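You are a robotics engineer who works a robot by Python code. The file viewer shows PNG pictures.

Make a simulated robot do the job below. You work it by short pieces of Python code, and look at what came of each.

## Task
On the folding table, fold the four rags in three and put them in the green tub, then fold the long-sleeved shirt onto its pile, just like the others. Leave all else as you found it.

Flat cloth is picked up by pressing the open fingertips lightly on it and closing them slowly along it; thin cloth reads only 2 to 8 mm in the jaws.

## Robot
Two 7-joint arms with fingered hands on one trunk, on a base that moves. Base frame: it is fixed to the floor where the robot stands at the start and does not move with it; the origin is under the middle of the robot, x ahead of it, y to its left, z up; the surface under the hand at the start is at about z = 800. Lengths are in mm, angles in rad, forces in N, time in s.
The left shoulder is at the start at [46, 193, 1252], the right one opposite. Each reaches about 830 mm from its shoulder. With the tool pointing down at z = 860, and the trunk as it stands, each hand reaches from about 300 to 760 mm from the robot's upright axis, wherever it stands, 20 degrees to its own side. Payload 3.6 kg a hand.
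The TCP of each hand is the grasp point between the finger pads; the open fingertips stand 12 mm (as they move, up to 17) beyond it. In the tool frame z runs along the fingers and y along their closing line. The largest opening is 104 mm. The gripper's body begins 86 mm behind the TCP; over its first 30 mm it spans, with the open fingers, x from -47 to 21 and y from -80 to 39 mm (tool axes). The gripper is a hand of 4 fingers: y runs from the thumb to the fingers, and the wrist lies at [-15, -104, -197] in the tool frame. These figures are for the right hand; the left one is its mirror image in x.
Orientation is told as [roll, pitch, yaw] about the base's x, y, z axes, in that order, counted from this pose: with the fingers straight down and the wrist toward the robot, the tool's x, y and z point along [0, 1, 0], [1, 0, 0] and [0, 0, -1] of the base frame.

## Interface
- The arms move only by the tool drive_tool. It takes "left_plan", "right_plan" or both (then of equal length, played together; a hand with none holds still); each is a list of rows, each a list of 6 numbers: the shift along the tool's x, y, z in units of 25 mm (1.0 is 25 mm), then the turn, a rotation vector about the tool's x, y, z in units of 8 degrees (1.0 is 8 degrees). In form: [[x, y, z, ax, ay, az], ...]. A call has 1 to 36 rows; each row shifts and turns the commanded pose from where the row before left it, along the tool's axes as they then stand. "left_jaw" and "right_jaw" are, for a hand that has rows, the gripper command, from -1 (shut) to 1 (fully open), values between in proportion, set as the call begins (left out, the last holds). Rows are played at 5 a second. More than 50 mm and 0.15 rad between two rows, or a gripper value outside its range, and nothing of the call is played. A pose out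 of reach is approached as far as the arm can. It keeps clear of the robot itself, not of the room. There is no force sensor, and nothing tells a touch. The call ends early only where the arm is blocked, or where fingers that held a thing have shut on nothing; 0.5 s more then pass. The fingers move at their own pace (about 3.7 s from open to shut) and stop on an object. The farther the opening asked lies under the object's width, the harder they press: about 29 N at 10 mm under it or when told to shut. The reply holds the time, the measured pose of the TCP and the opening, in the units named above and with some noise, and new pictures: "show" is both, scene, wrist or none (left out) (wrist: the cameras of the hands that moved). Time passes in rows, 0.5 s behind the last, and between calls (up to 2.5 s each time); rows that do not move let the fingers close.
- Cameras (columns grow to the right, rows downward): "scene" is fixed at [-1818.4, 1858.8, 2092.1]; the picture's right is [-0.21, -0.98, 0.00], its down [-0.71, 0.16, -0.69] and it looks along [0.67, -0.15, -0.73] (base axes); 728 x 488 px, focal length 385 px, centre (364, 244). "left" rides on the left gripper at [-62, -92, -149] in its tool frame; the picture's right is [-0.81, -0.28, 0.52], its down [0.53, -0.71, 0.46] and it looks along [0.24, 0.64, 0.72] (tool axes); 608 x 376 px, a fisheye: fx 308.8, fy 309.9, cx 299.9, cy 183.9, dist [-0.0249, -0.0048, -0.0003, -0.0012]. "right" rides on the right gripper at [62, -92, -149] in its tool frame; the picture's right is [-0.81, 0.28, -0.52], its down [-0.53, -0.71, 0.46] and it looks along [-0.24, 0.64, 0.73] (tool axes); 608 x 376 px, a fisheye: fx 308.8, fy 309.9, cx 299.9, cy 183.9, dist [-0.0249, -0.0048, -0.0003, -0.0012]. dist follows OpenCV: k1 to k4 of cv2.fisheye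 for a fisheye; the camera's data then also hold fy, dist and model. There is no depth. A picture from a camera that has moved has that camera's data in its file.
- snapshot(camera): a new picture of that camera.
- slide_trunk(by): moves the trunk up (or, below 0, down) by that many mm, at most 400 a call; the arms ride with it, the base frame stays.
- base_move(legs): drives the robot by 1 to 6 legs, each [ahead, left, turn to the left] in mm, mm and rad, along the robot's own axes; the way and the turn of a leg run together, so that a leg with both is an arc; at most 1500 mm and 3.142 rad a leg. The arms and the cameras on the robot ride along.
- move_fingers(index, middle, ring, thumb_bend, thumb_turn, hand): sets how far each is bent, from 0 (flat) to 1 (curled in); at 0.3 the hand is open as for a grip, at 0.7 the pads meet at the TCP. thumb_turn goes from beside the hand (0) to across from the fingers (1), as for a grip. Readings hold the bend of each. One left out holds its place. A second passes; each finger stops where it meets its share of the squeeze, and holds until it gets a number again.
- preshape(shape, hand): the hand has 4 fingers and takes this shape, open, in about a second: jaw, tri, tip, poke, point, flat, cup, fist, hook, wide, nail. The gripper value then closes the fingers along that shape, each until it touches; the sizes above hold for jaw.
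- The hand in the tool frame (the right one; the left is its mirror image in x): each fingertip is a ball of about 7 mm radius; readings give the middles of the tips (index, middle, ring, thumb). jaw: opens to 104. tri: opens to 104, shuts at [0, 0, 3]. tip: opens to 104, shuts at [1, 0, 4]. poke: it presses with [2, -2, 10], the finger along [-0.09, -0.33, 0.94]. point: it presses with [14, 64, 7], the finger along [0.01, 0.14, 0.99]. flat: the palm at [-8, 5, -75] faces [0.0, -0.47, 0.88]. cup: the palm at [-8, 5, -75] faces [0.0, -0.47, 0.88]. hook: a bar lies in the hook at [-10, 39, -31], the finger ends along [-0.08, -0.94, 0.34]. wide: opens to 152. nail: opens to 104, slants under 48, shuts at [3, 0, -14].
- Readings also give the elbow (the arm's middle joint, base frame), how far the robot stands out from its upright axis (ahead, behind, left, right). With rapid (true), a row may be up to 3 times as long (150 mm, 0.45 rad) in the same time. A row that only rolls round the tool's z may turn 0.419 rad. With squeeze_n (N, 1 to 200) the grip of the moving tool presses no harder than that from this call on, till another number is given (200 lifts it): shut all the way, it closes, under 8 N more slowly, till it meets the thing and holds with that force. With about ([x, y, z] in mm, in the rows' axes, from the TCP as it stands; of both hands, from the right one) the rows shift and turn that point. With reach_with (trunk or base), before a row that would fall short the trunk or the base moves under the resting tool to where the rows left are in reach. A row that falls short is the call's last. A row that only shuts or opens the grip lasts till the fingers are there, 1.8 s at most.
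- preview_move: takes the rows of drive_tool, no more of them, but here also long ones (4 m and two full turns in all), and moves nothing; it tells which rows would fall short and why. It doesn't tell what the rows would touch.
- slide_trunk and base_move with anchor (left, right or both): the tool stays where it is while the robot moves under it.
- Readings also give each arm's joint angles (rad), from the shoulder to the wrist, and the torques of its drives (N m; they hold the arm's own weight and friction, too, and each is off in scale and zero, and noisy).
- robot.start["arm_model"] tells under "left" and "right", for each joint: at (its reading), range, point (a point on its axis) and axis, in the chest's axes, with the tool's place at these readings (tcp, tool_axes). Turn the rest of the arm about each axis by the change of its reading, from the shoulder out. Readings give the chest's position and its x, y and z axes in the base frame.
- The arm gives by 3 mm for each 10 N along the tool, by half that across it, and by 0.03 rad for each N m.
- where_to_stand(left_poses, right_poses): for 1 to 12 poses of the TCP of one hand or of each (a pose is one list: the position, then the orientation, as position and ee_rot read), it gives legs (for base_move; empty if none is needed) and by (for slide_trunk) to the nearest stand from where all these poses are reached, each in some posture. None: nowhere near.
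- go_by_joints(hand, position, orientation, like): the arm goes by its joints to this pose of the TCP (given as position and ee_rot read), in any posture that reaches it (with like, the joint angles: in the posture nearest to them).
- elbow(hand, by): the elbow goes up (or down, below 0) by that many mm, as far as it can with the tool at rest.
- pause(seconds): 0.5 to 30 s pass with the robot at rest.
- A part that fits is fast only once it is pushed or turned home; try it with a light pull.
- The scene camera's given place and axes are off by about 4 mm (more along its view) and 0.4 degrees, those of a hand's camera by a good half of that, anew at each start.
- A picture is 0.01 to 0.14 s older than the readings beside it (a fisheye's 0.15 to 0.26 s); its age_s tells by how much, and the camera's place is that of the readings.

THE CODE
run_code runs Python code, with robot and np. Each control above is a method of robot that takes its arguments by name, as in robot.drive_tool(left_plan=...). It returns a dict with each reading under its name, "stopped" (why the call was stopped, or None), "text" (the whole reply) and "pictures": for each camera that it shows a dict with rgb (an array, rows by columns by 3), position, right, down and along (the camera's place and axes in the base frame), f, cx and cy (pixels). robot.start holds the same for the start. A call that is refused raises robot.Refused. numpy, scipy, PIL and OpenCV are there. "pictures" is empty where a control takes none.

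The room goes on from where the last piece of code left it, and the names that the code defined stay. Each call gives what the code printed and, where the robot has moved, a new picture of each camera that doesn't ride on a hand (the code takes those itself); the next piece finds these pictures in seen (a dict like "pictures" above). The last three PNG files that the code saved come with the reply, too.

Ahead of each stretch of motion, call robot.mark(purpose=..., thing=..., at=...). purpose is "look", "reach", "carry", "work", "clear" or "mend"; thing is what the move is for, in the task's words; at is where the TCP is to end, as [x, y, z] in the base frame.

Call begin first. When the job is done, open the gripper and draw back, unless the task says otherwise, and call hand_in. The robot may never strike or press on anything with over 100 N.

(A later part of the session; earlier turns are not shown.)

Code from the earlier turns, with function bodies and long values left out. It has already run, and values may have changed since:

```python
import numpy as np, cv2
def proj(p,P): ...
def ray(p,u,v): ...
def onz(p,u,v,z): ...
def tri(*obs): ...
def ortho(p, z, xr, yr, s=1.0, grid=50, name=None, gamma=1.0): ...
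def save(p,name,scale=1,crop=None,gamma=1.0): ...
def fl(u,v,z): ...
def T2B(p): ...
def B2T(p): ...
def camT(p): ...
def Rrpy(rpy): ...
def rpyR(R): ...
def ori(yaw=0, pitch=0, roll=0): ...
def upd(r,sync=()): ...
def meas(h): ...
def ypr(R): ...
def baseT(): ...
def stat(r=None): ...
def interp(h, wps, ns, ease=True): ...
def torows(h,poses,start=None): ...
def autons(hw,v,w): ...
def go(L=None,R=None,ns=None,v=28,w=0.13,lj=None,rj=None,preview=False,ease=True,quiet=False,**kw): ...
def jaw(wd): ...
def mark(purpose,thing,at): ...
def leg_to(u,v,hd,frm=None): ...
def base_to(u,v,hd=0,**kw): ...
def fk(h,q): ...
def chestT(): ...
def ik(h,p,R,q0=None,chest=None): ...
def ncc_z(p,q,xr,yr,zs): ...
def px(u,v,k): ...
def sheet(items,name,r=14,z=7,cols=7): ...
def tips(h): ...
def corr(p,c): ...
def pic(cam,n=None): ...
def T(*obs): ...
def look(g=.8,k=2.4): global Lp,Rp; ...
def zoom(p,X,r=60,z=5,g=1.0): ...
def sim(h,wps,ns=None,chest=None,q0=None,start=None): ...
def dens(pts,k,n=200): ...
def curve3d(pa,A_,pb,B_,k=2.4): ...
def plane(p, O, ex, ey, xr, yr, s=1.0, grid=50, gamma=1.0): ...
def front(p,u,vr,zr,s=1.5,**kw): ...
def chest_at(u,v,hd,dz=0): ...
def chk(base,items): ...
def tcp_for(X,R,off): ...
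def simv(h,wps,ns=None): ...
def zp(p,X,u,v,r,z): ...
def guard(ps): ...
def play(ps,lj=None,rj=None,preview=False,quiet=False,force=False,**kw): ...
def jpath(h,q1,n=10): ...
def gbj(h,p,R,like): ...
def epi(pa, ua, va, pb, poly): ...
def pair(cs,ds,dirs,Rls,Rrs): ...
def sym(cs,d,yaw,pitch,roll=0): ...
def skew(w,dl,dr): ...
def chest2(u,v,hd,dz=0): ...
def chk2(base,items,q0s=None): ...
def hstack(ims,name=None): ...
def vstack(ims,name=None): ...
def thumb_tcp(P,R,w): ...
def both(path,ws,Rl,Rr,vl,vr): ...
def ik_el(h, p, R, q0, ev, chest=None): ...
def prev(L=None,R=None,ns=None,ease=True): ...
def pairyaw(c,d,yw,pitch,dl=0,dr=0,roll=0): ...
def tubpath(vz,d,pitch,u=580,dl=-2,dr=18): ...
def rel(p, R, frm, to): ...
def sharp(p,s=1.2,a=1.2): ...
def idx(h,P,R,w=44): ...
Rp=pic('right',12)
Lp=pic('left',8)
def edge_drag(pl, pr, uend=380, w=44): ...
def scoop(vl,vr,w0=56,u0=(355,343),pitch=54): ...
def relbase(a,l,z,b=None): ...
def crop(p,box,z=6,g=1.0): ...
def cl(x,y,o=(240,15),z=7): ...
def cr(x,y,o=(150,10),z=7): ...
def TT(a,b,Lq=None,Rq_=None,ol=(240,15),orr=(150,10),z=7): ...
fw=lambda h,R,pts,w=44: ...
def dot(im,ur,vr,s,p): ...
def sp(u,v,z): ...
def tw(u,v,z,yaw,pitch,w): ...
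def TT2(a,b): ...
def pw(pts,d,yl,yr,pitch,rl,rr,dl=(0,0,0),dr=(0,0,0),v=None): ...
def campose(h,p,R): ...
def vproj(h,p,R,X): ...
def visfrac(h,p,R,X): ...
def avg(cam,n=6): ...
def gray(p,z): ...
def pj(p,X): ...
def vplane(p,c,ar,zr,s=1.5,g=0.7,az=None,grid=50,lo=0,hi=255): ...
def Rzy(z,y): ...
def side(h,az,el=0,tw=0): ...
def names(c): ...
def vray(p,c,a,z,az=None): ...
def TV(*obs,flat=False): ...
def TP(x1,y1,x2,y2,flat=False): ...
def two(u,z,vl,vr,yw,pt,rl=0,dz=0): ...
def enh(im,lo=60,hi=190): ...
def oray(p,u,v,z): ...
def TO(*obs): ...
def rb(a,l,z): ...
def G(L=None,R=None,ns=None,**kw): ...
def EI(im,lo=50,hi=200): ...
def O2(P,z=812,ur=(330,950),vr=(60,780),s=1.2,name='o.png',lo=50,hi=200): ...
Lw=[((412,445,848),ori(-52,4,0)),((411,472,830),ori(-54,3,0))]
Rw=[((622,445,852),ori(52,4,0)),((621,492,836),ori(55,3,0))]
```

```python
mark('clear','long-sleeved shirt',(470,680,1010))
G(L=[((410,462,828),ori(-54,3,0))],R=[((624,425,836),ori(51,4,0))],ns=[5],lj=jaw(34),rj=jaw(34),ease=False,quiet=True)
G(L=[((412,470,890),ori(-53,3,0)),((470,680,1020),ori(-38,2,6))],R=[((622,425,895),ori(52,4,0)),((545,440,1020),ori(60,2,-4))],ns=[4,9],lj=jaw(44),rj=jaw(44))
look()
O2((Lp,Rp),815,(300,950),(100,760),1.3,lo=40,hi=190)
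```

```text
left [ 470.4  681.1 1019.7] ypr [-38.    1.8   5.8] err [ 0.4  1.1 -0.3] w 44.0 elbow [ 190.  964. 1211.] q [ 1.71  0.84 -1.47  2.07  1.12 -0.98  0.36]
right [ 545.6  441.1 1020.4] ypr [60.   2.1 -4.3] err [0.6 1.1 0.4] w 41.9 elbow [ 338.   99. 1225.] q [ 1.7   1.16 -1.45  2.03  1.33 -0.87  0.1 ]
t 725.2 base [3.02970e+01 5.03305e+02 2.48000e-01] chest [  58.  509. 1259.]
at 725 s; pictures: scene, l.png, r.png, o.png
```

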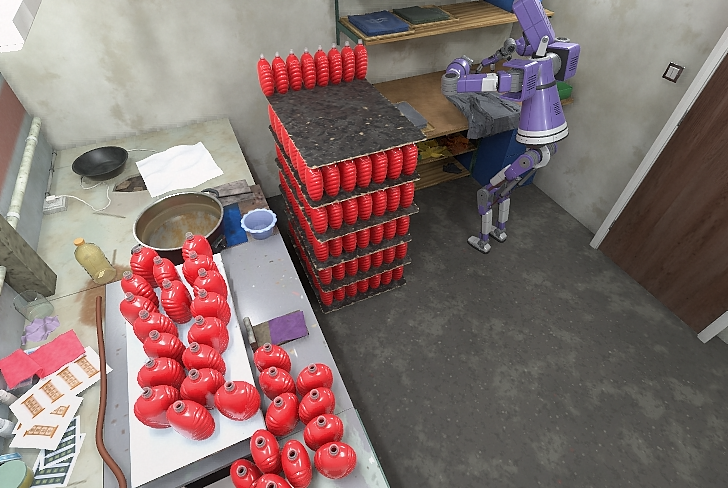

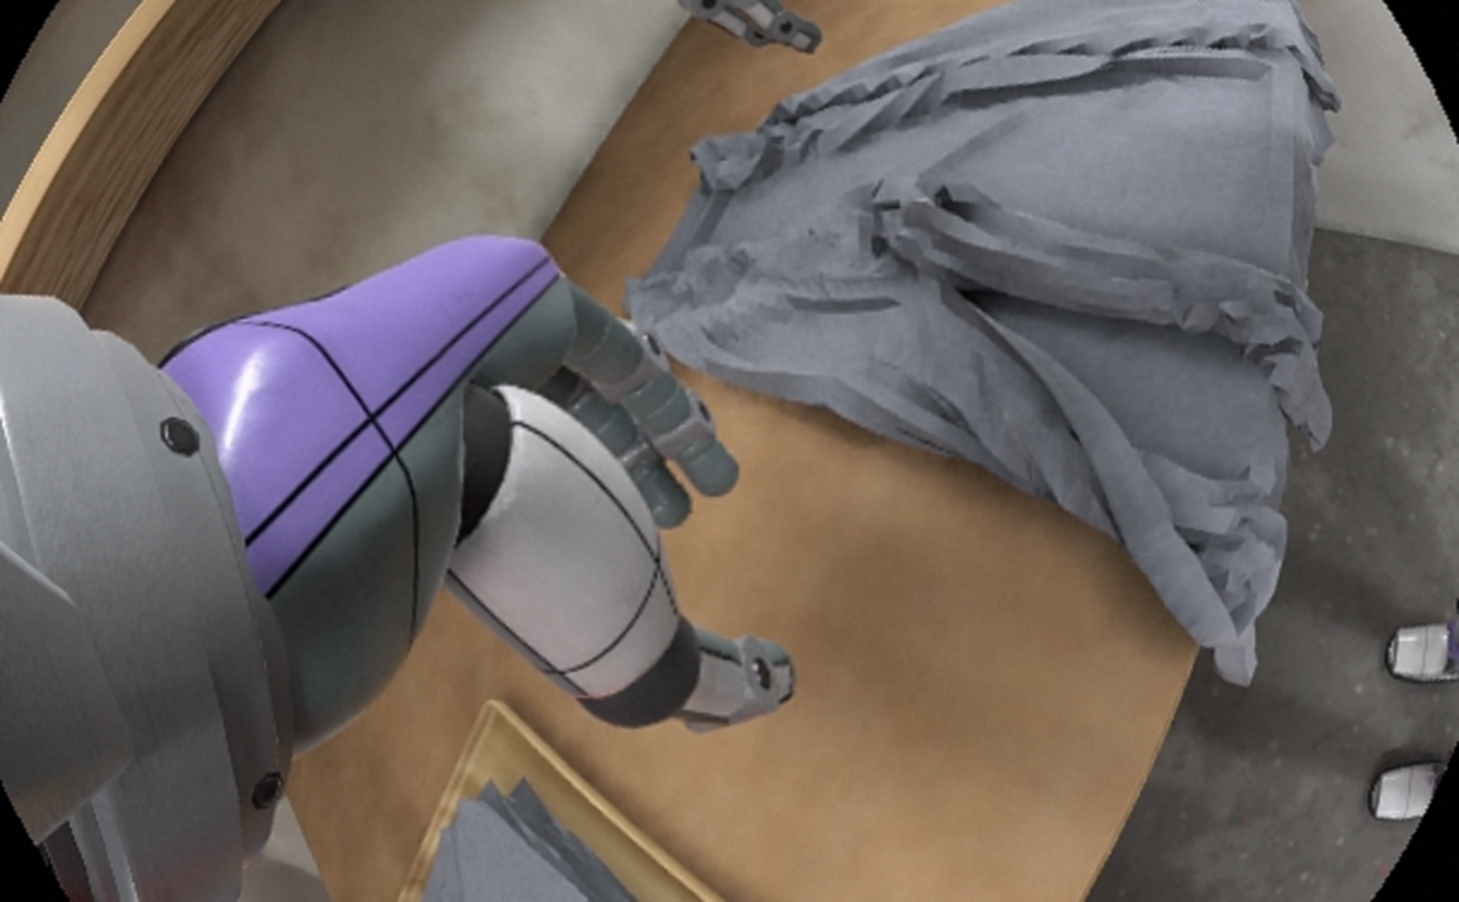

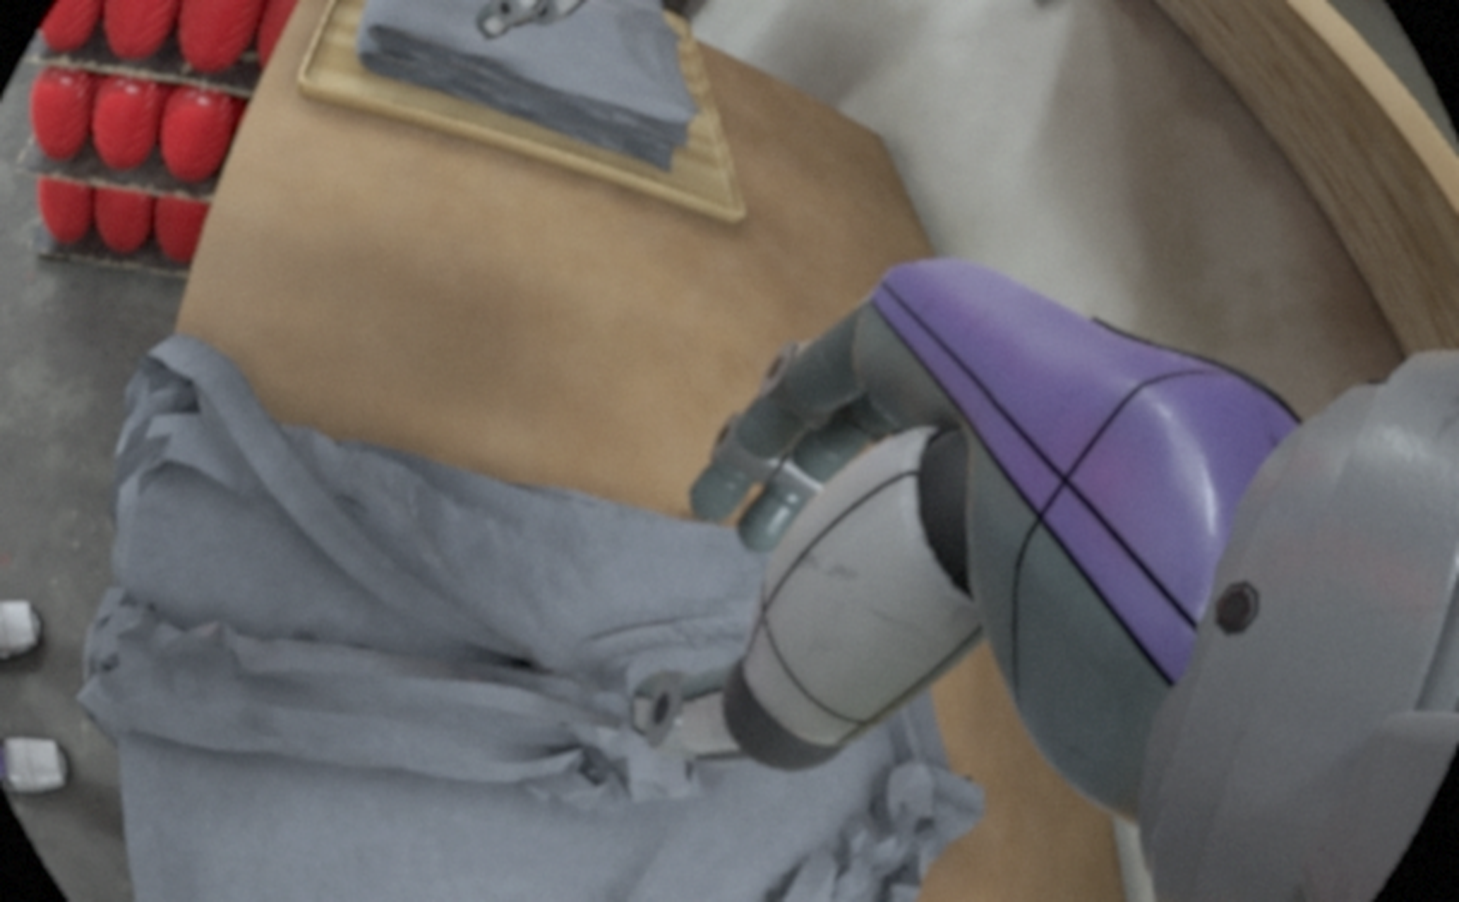

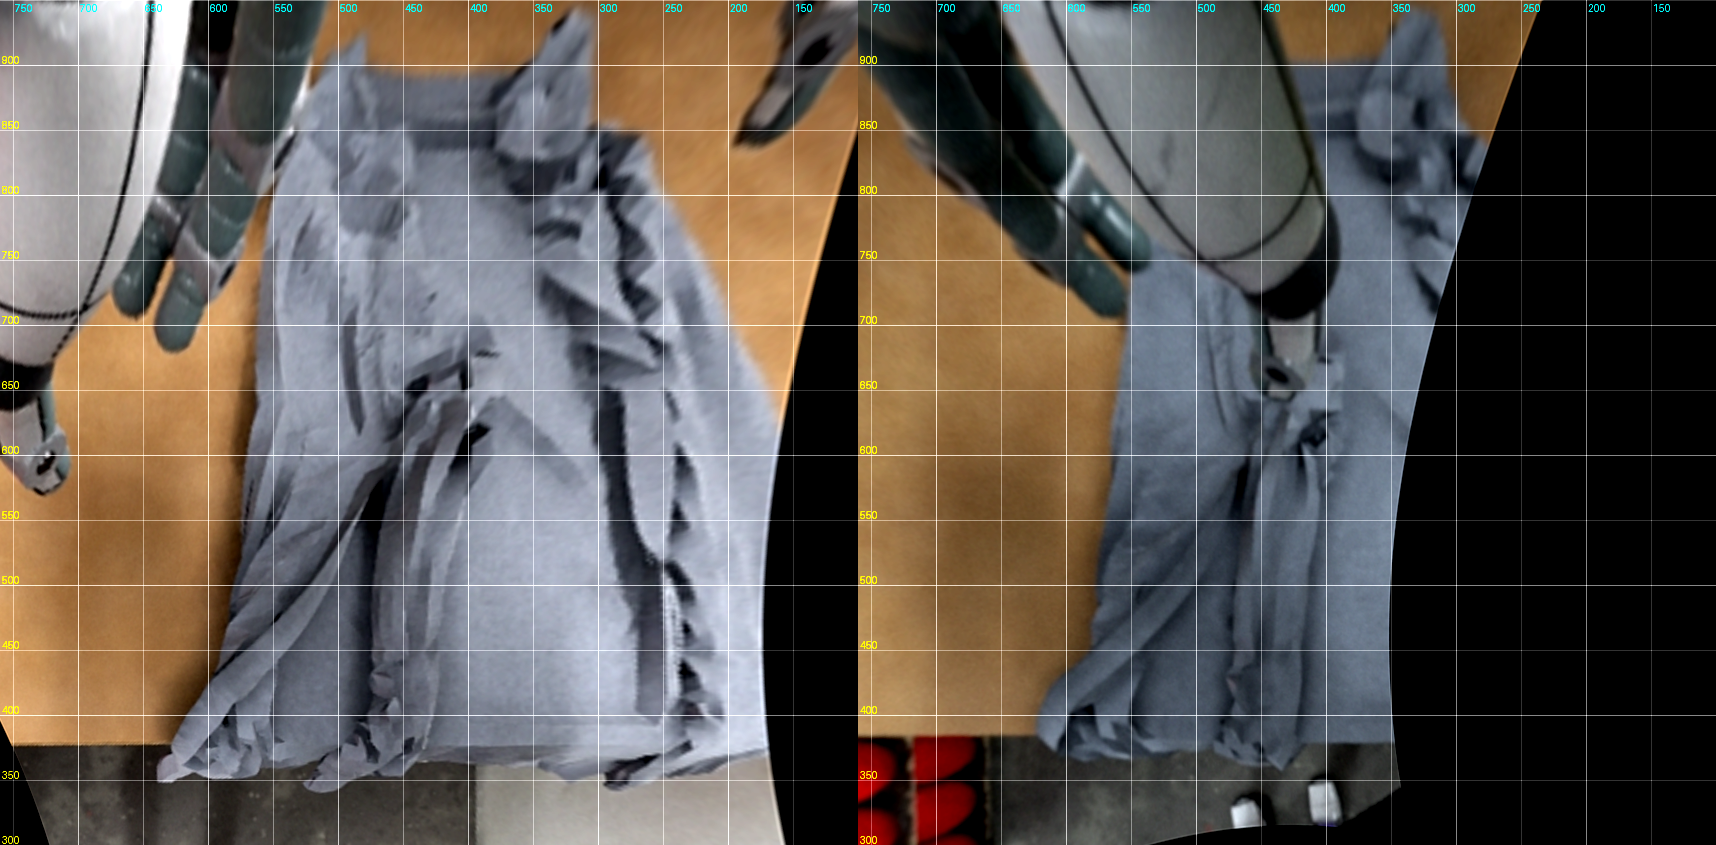

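```python
PT5=(Lp,Rp)
mark('reach','long-sleeved shirt (right sleeve)',(428,130,815))
base_to(30,326,np.radians(-15))
look()
O2((Lp,Rp),812,(300,950),(40,560),1.6,lo=40,hi=190)
```

```text
left [ 503.4  266.8 1019.8] ypr [-66.9   1.8   5.9] err [0. 0. 0.] w 44.0 elbow [ 396.  649. 1211.] q [ 1.71  0.85 -1.47  2.07  1.12 -0.98  0.36]
right [ 453.    20.  1020.1] ypr [31.   2.  -4.2] err [0. 0. 0.] w 41.9 elbow [ 105. -179. 1225.] q [ 1.7   1.16 -1.45  2.02  1.33 -0.87  0.1 ]
t 727.5 base [ 3.24870e+01  3.21663e+02 -2.53000e-01] chest [  59.  316. 1259.]
at 728 s; pictures: scene, l.png, r.png, o.png
```

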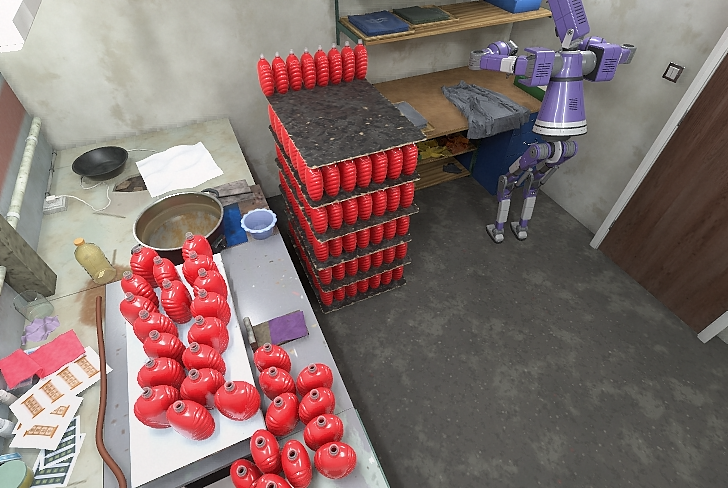

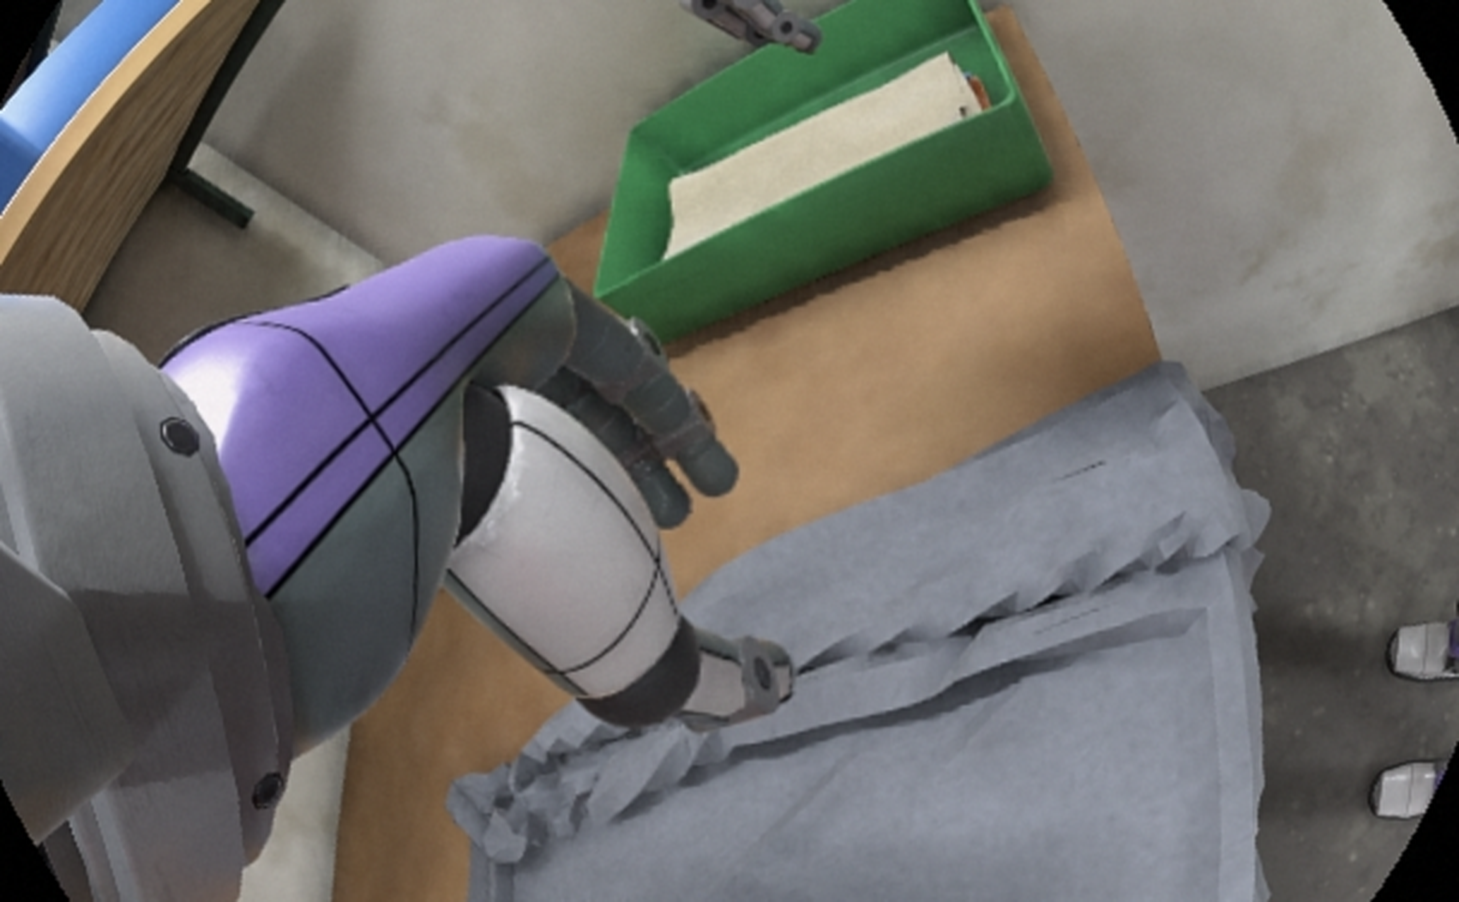

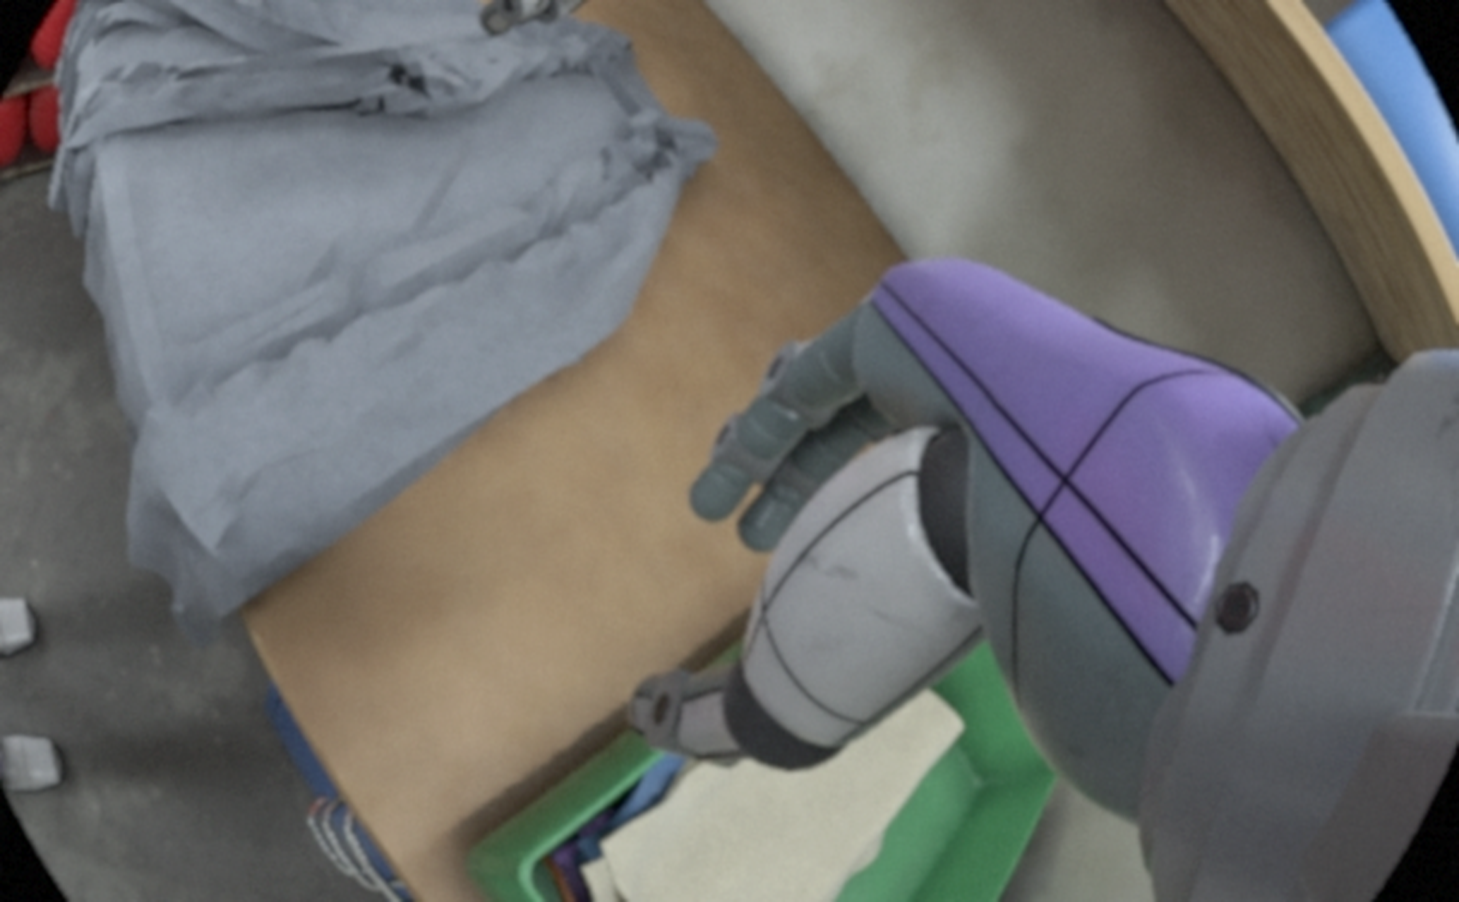

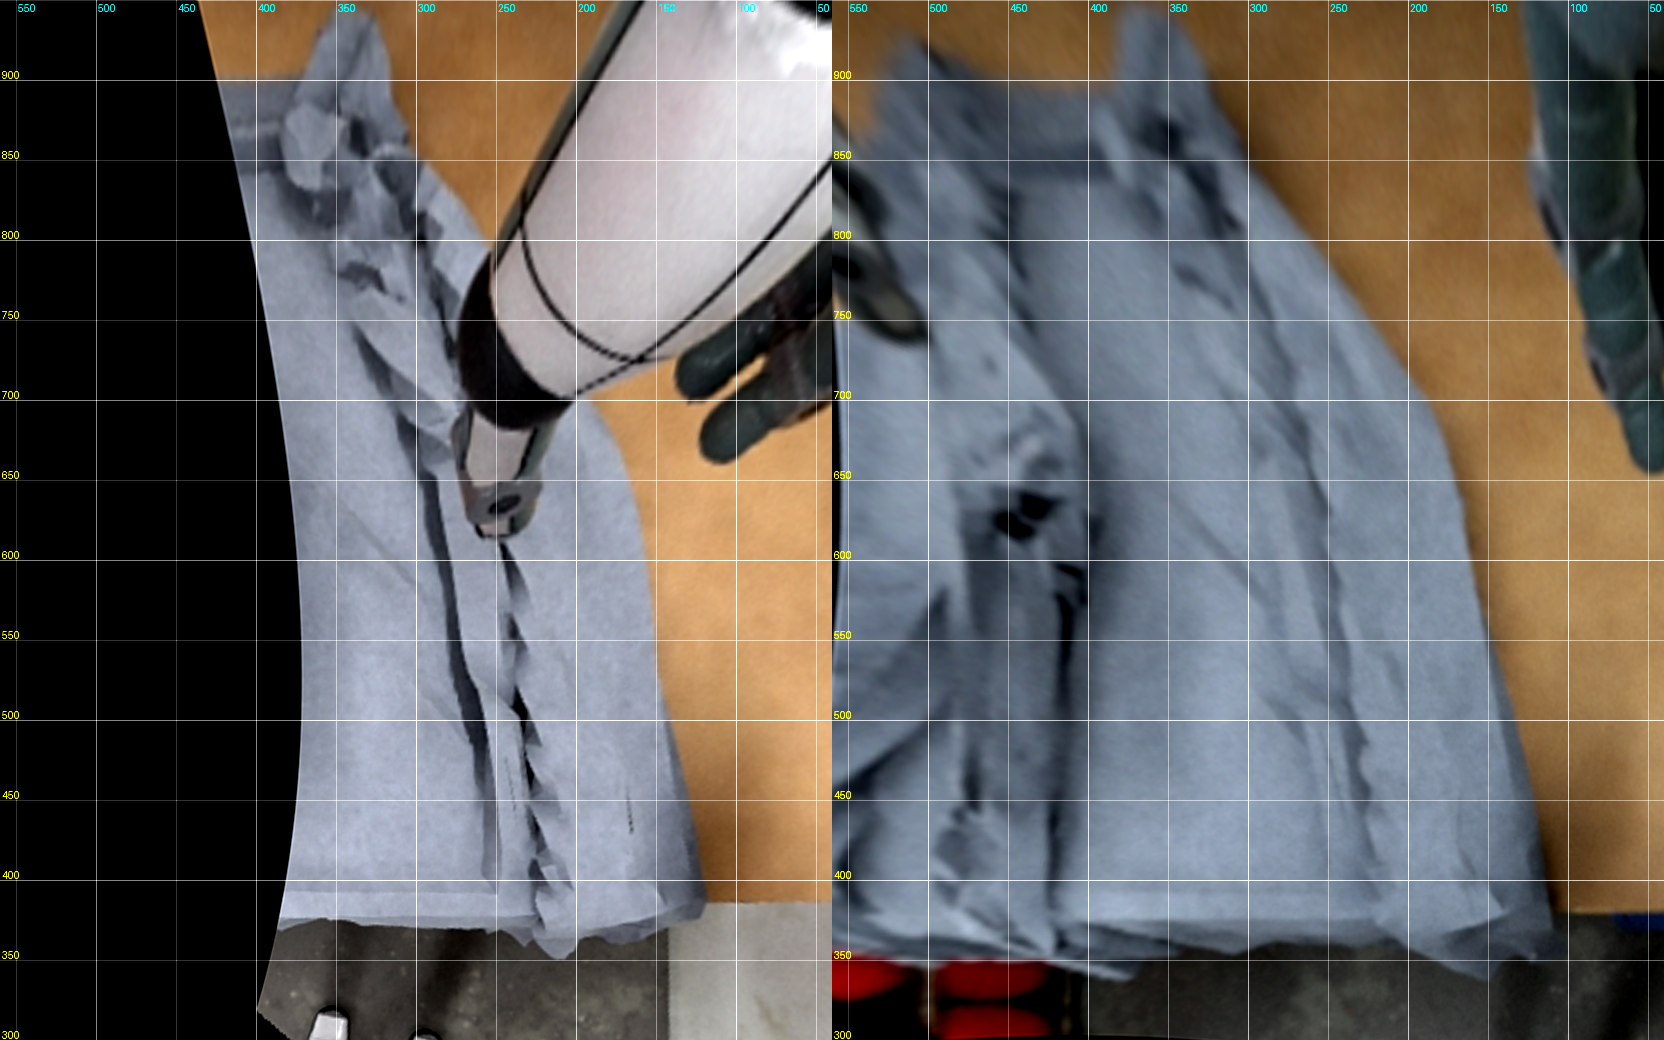

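```python
PT6=(Lp,Rp)
Rw=[((432,110,910),ori(54,0,0)),((428,131,850),ori(60,0,0)),((428,132,819),ori(60,0,0))]
Lw=[((625,195,920),ori(-65,0,0)),((646,180,850),ori(-65,0,0)),((646,179,819),ori(-65,0,0))]
s=sim('right',Rw,[7,4,3]); 
print(s if not isinstance(s,(list,tuple)) else s[-3:])
```

```text
right maxerr 0.0 q [ 1.38  0.81 -1.62  1.7   1.45 -0.6  -0.52] elbow [ 176. -125. 1132.] v range -178.0 -125.0 zmin 1132.0 wrist [405.  63. 972.]
[ 1.3765098   0.80783745 -1.62320548  1.70447063  1.4516398  -0.60423152
 -0.51735544]
at 728 s; pictures: none, as the robot has not moved
```

```python
G(L=Lw,R=Rw,ns=[7,4,3],lj=jaw(44),rj=jaw(44))
look()
```

```text
left [646.  177.7 818.7] ypr [-65.1   0.2  -0. ] err [-0.  -1.3 -0.3] w 44.0 elbow [ 402.  449. 1112.] q [ 1.42  0.16 -1.37  0.67  1.53 -0.68 -0.57]
right [428.  131.7 818.7] ypr [59.9 -0.  -0.3] err [ 0.  -0.3 -0.3] w 41.9 elbow [ 175. -126. 1129.] q [ 1.37  0.81 -1.61  1.71  1.43 -0.61 -0.5 ]
t 730.8 base [ 3.24280e+01  3.21369e+02 -2.53000e-01] chest [  59.  315. 1258.]
at 731 s; pictures: scene, l.png, r.png
```

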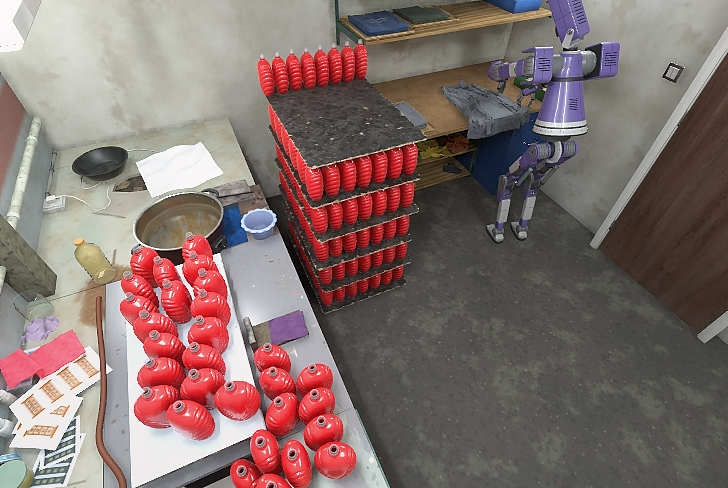

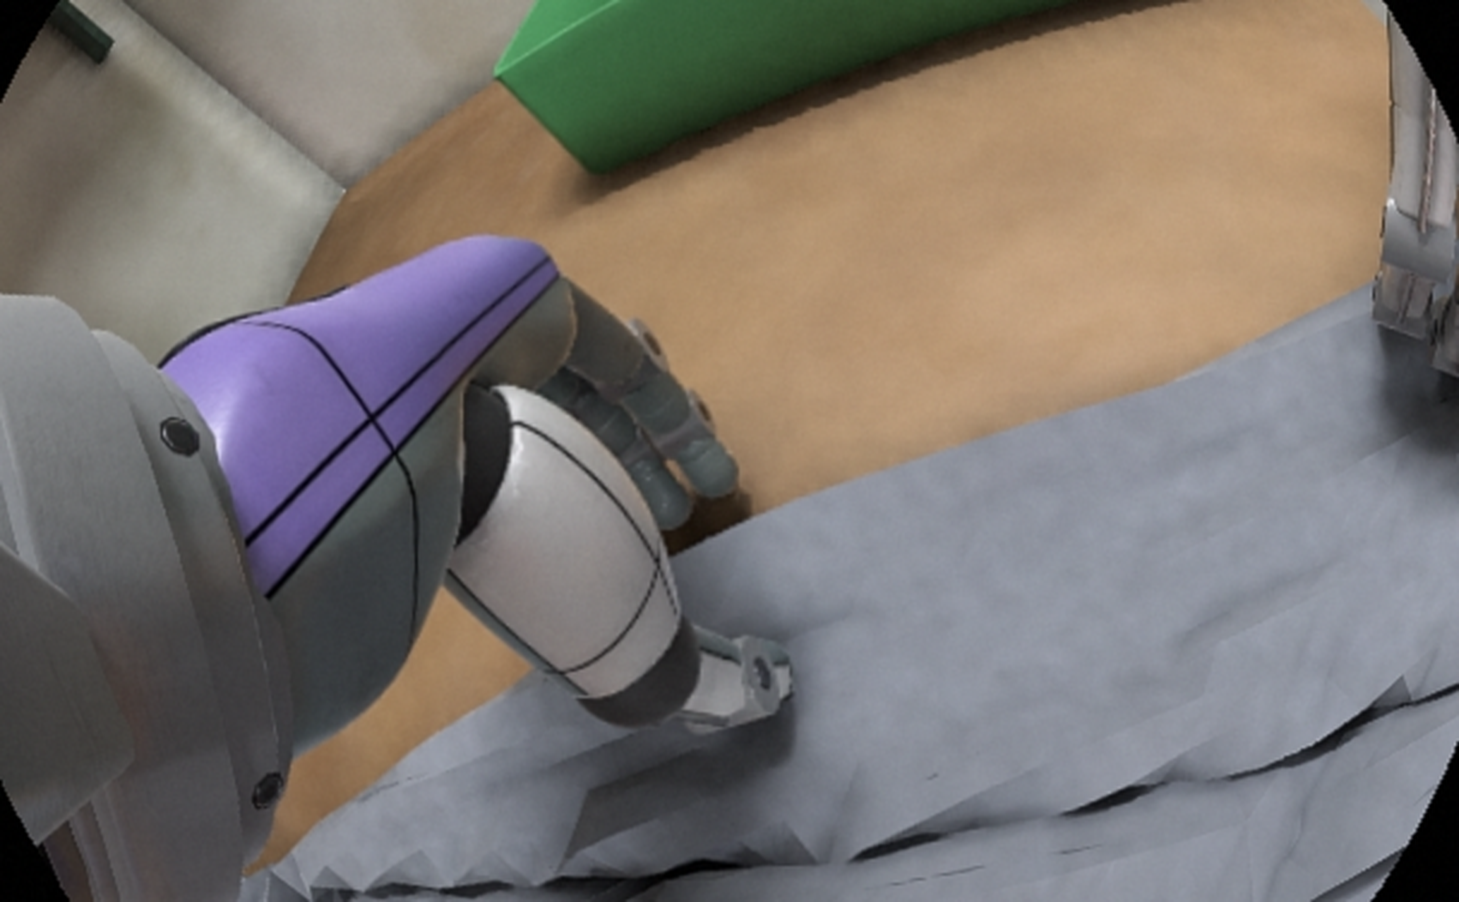

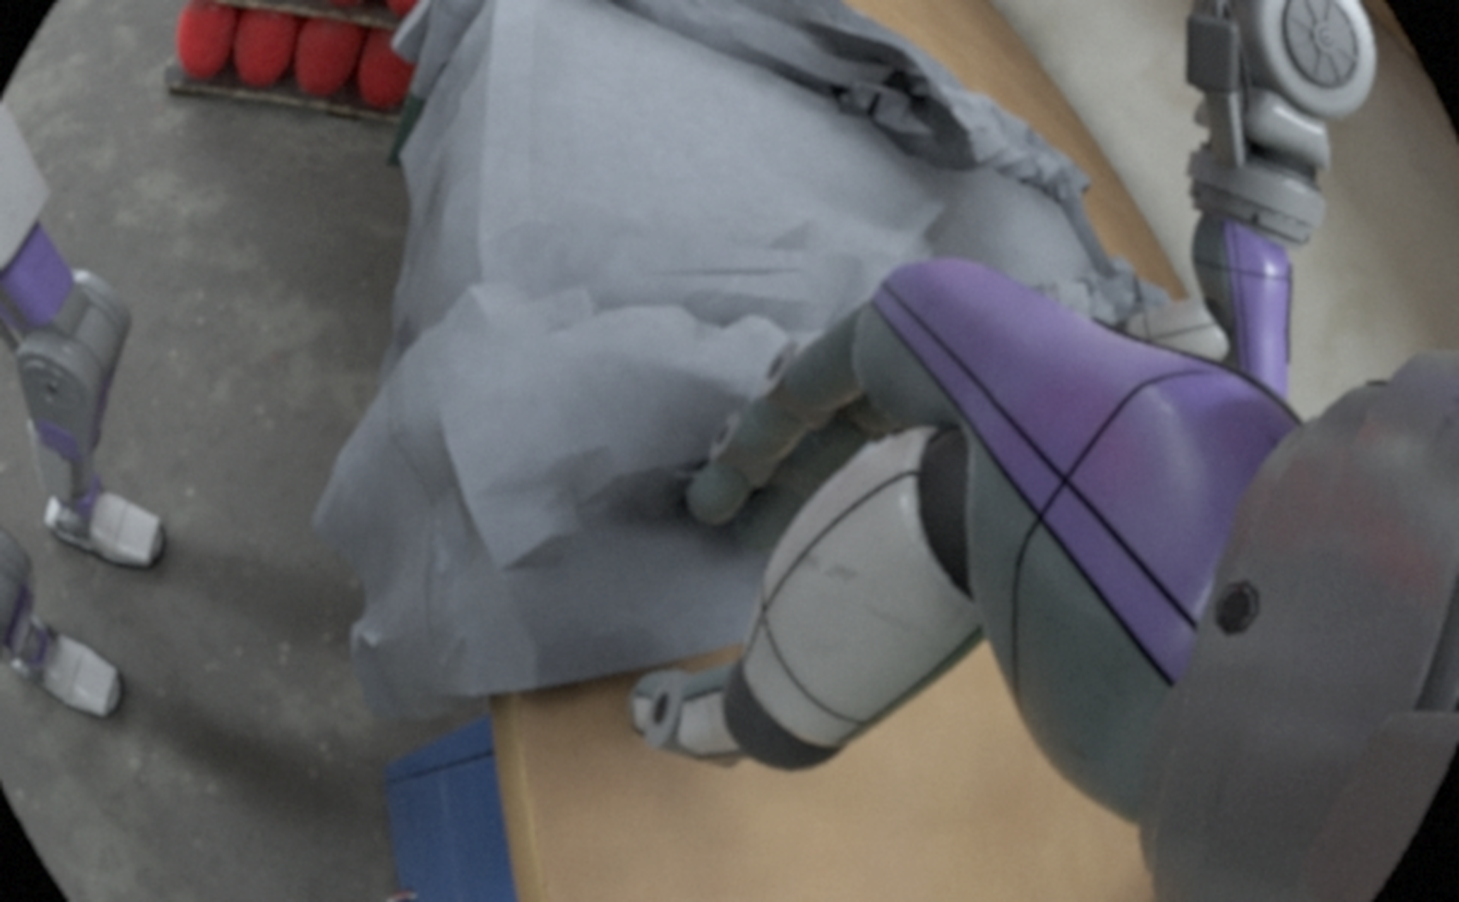

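```python
G(R=[((428,132,813.5),ori(60,0,0))]*2,L=[((646,179,813.5),ori(-65,0,0))]*2,ns=[3,6],lj=-1,rj=-1,squeeze_n=20,ease=False)
mark('work','long-sleeved shirt (fold right sleeve in)',(412,375,835))
Rw=[((424,148,862),ori(60,0,0)),((416,210,905),ori(57,2,0)),((412,285,900),ori(54,4,0))]
Lw=[((642,192,860),ori(-64,0,0)),((632,250,905),ori(-61,2,0)),((628,320,900),ori(-57,4,0))]
G(L=Lw,R=Rw,ns=[4,4,4])
look()
O2((Lp,Rp),808,(300,950),(40,560),1.6,lo=30,hi=180)
```

```text
left [645.5 177.5 814.4] ypr [-65.1   0.1   0. ] err [-0.5 -1.5  0.9] w 4.6 elbow [ 400.  444. 1110.] q [ 1.42  0.14 -1.36  0.64  1.54 -0.68 -0.6 ]
right [428.  131.4 814.2] ypr [59.9 -0.  -0.3] err [-0.  -0.6  0.7] w 0.0 elbow [ 175. -125. 1127.] q [ 1.36  0.8  -1.61  1.7   1.43 -0.6  -0.52]
t 733.1 base [ 3.24280e+01  3.21369e+02 -2.53000e-01] chest [  59.  315. 1258.]
left [627.5 318.6 900.3] ypr [-57.    3.9  -0.3] err [-0.5 -1.4  0.3] w 0.0 elbow [ 389.  636. 1158.] q [ 1.49  0.78 -1.46  1.46  1.36 -0.65 -0.09]
right [412.3 284.5 899.8] ypr [53.9  4.1 -0.1] err [ 0.3 -0.5 -0.2] w 0.0 elbow [ 226.  -78. 1115.] q [ 1.38  0.58 -1.54  2.02  0.84 -0.84  0.35]
t 736.7 base [ 3.24280e+01  3.21369e+02 -2.53000e-01] chest [  59.  315. 1259.]
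at 737 s; pictures: scene, l.png, r.png, o.png
```

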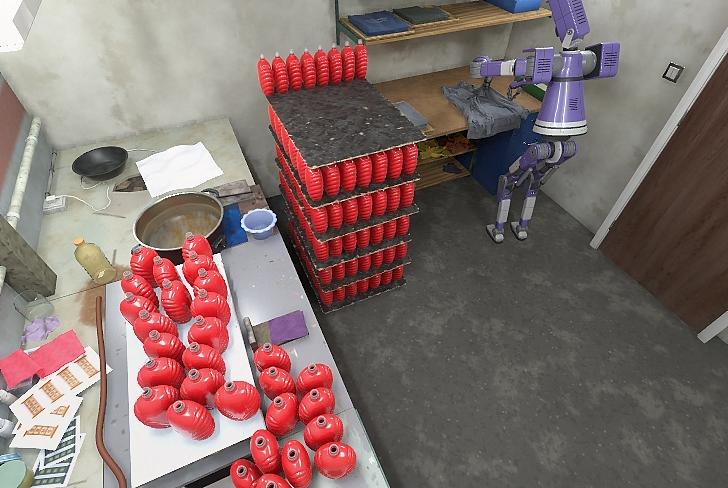

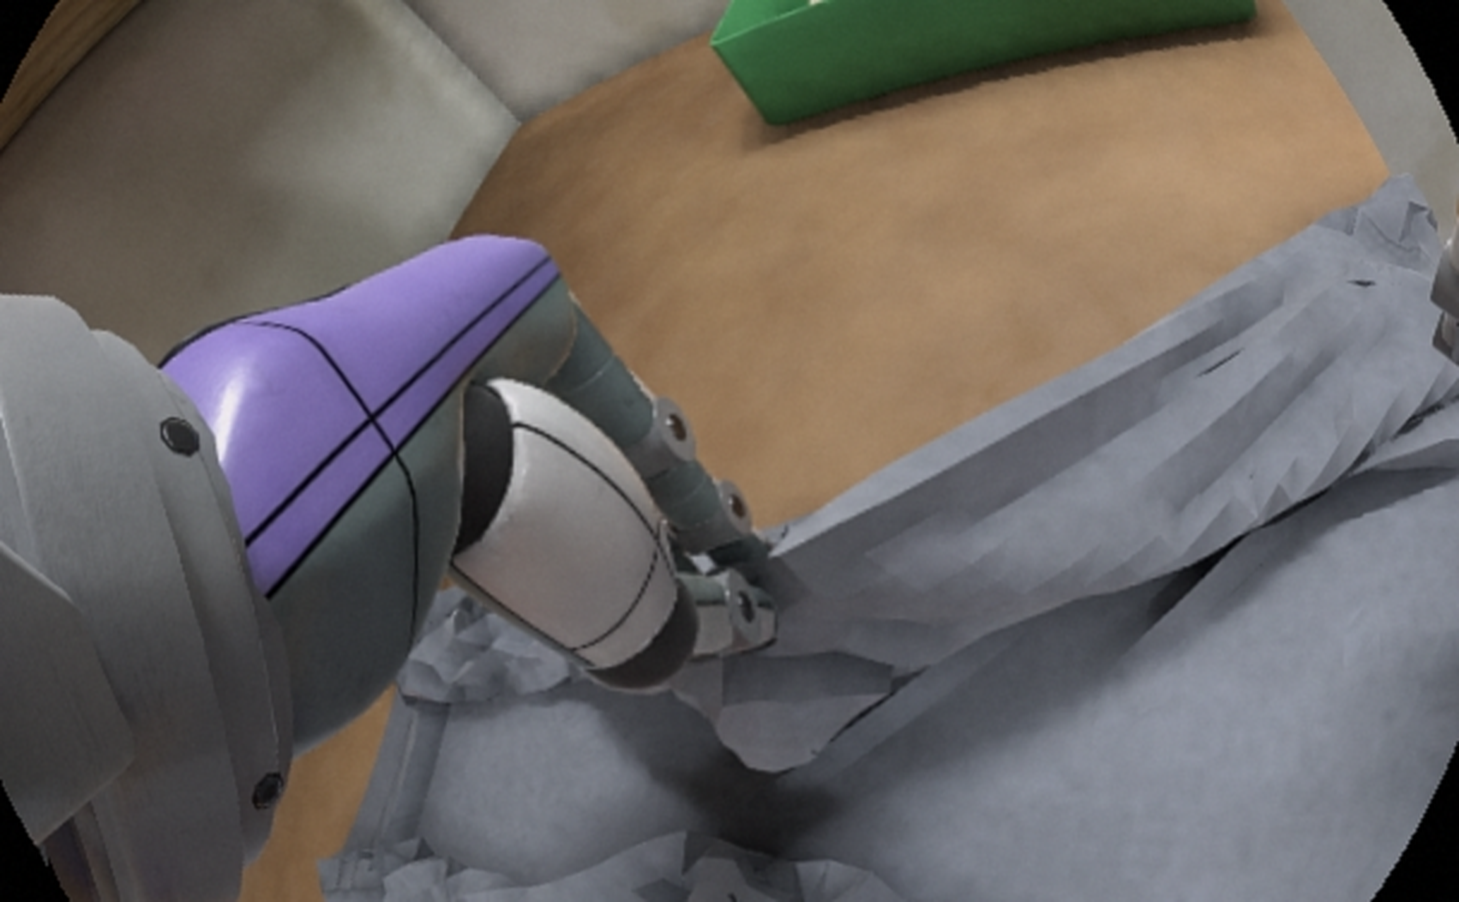

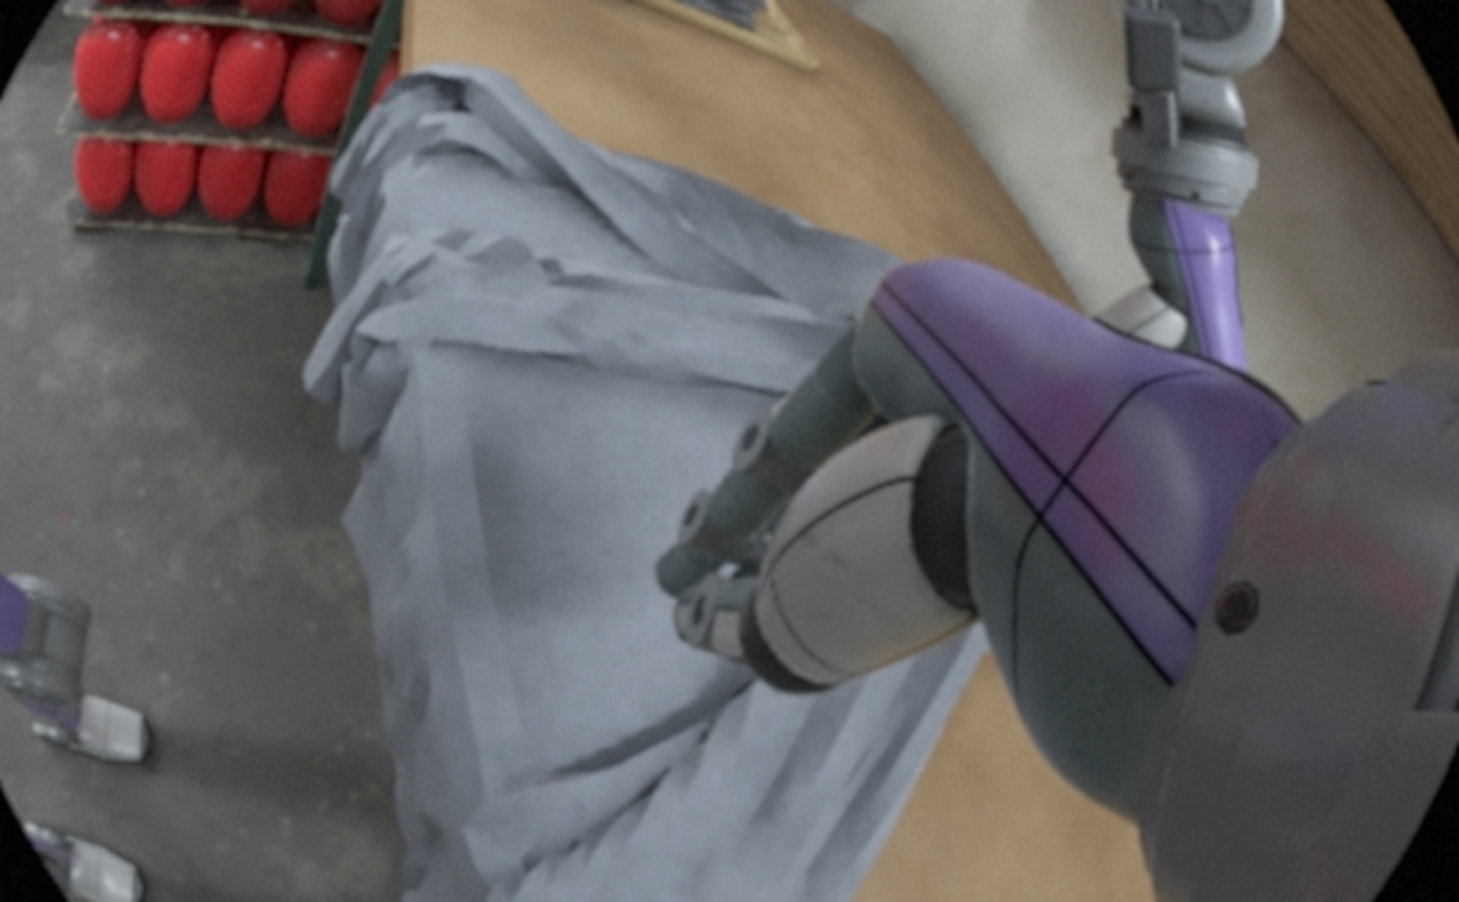

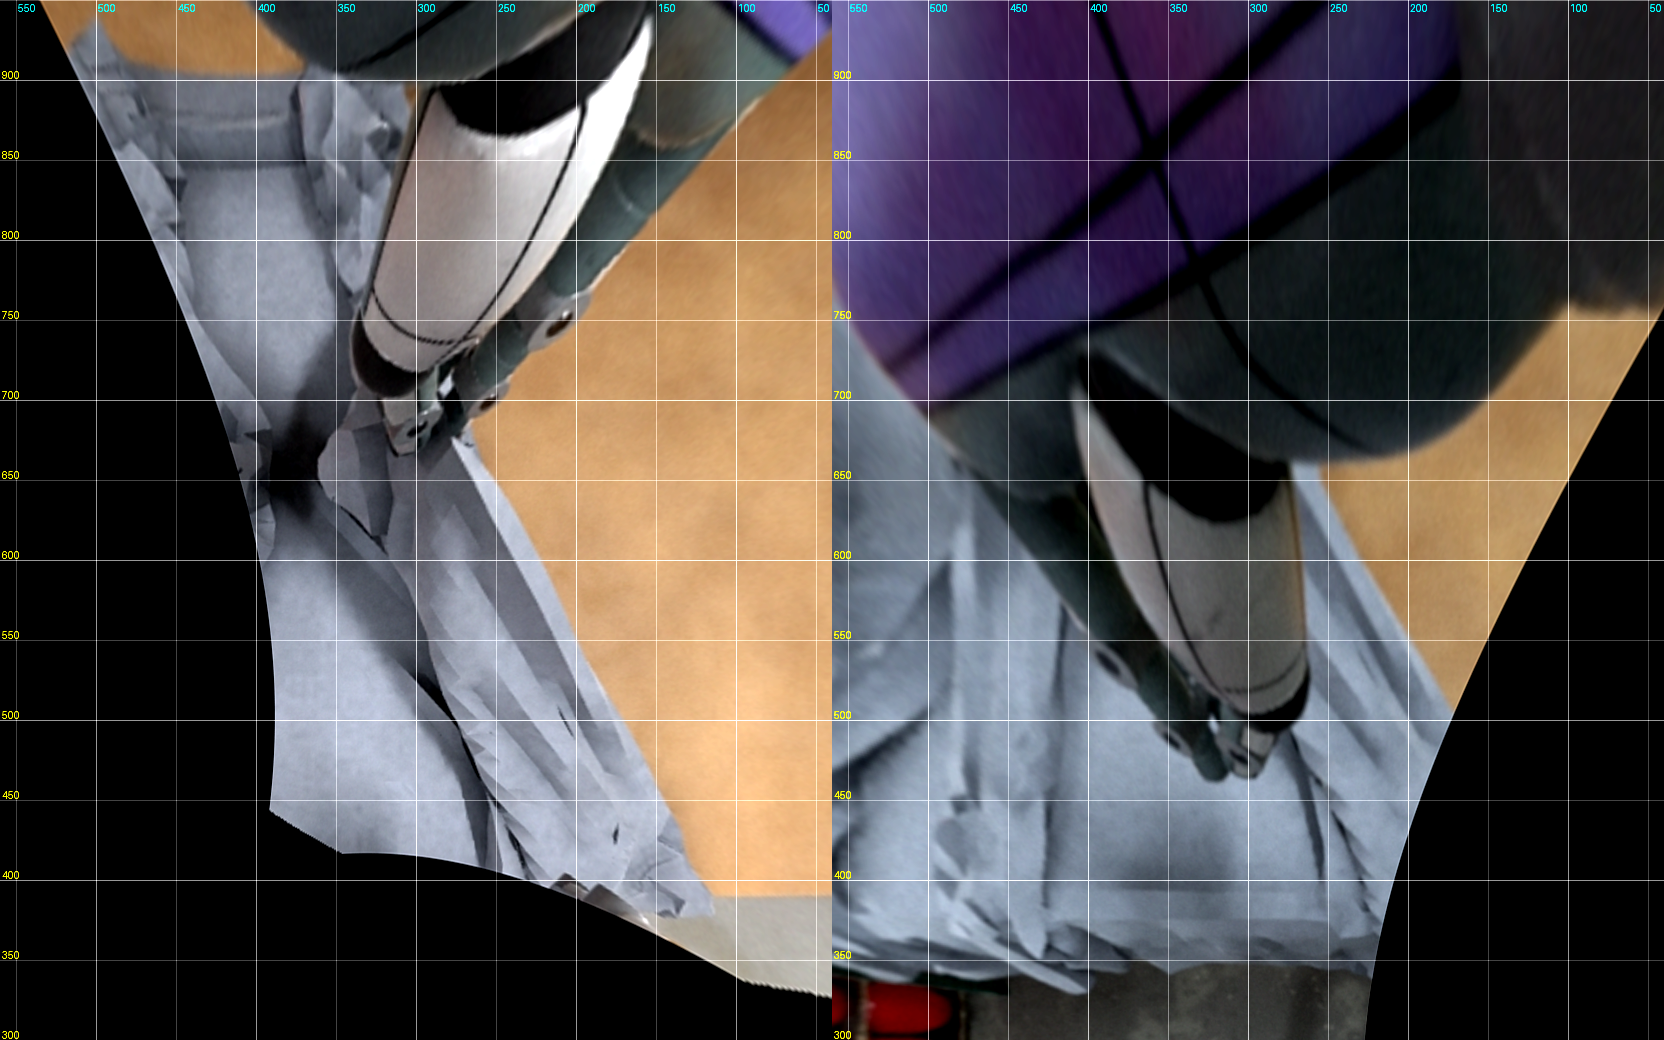

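```python
mark('mend','long-sleeved shirt (right sleeve)',(425,145,814))
G(R=[((418,200,885),ori(57,2,0)),((424,143,850),ori(60,0,0))],ns=[4,4],rj=jaw(56))
look()
O2((Lp,Rp),810,(320,620),(40,340),2.8,lo=30,hi=180)
print(tips('right'))
```

```text
left [627.8 319.1 900.3] ypr [-57.    3.9  -0.3] err [-0.2 -0.9  0.3] w 0.0 elbow [ 389.  635. 1158.] q [ 1.49  0.78 -1.46  1.46  1.36 -0.65 -0.1 ]
right [423.8 143.3 849.7] ypr [60.1  0.2 -0.1] err [-0.2  0.3 -0.3] w 55.9 elbow [ 178. -131. 1147.] q [ 1.44  0.83 -1.64  1.8   1.4  -0.63 -0.4 ]
t 739.4 base [ 3.24280e+01  3.21369e+02 -2.53000e-01] chest [  59.  315. 1260.]
[[436.36940444 176.69944123 845.62944172]
 [450.44411235 167.67917123 846.75963044]
 [465.34784453 160.71071309 849.89799914]
 [405.80299628 111.90629914 847.05542538]]
at 739 s; pictures: scene, l.png, r.png, o.png
```

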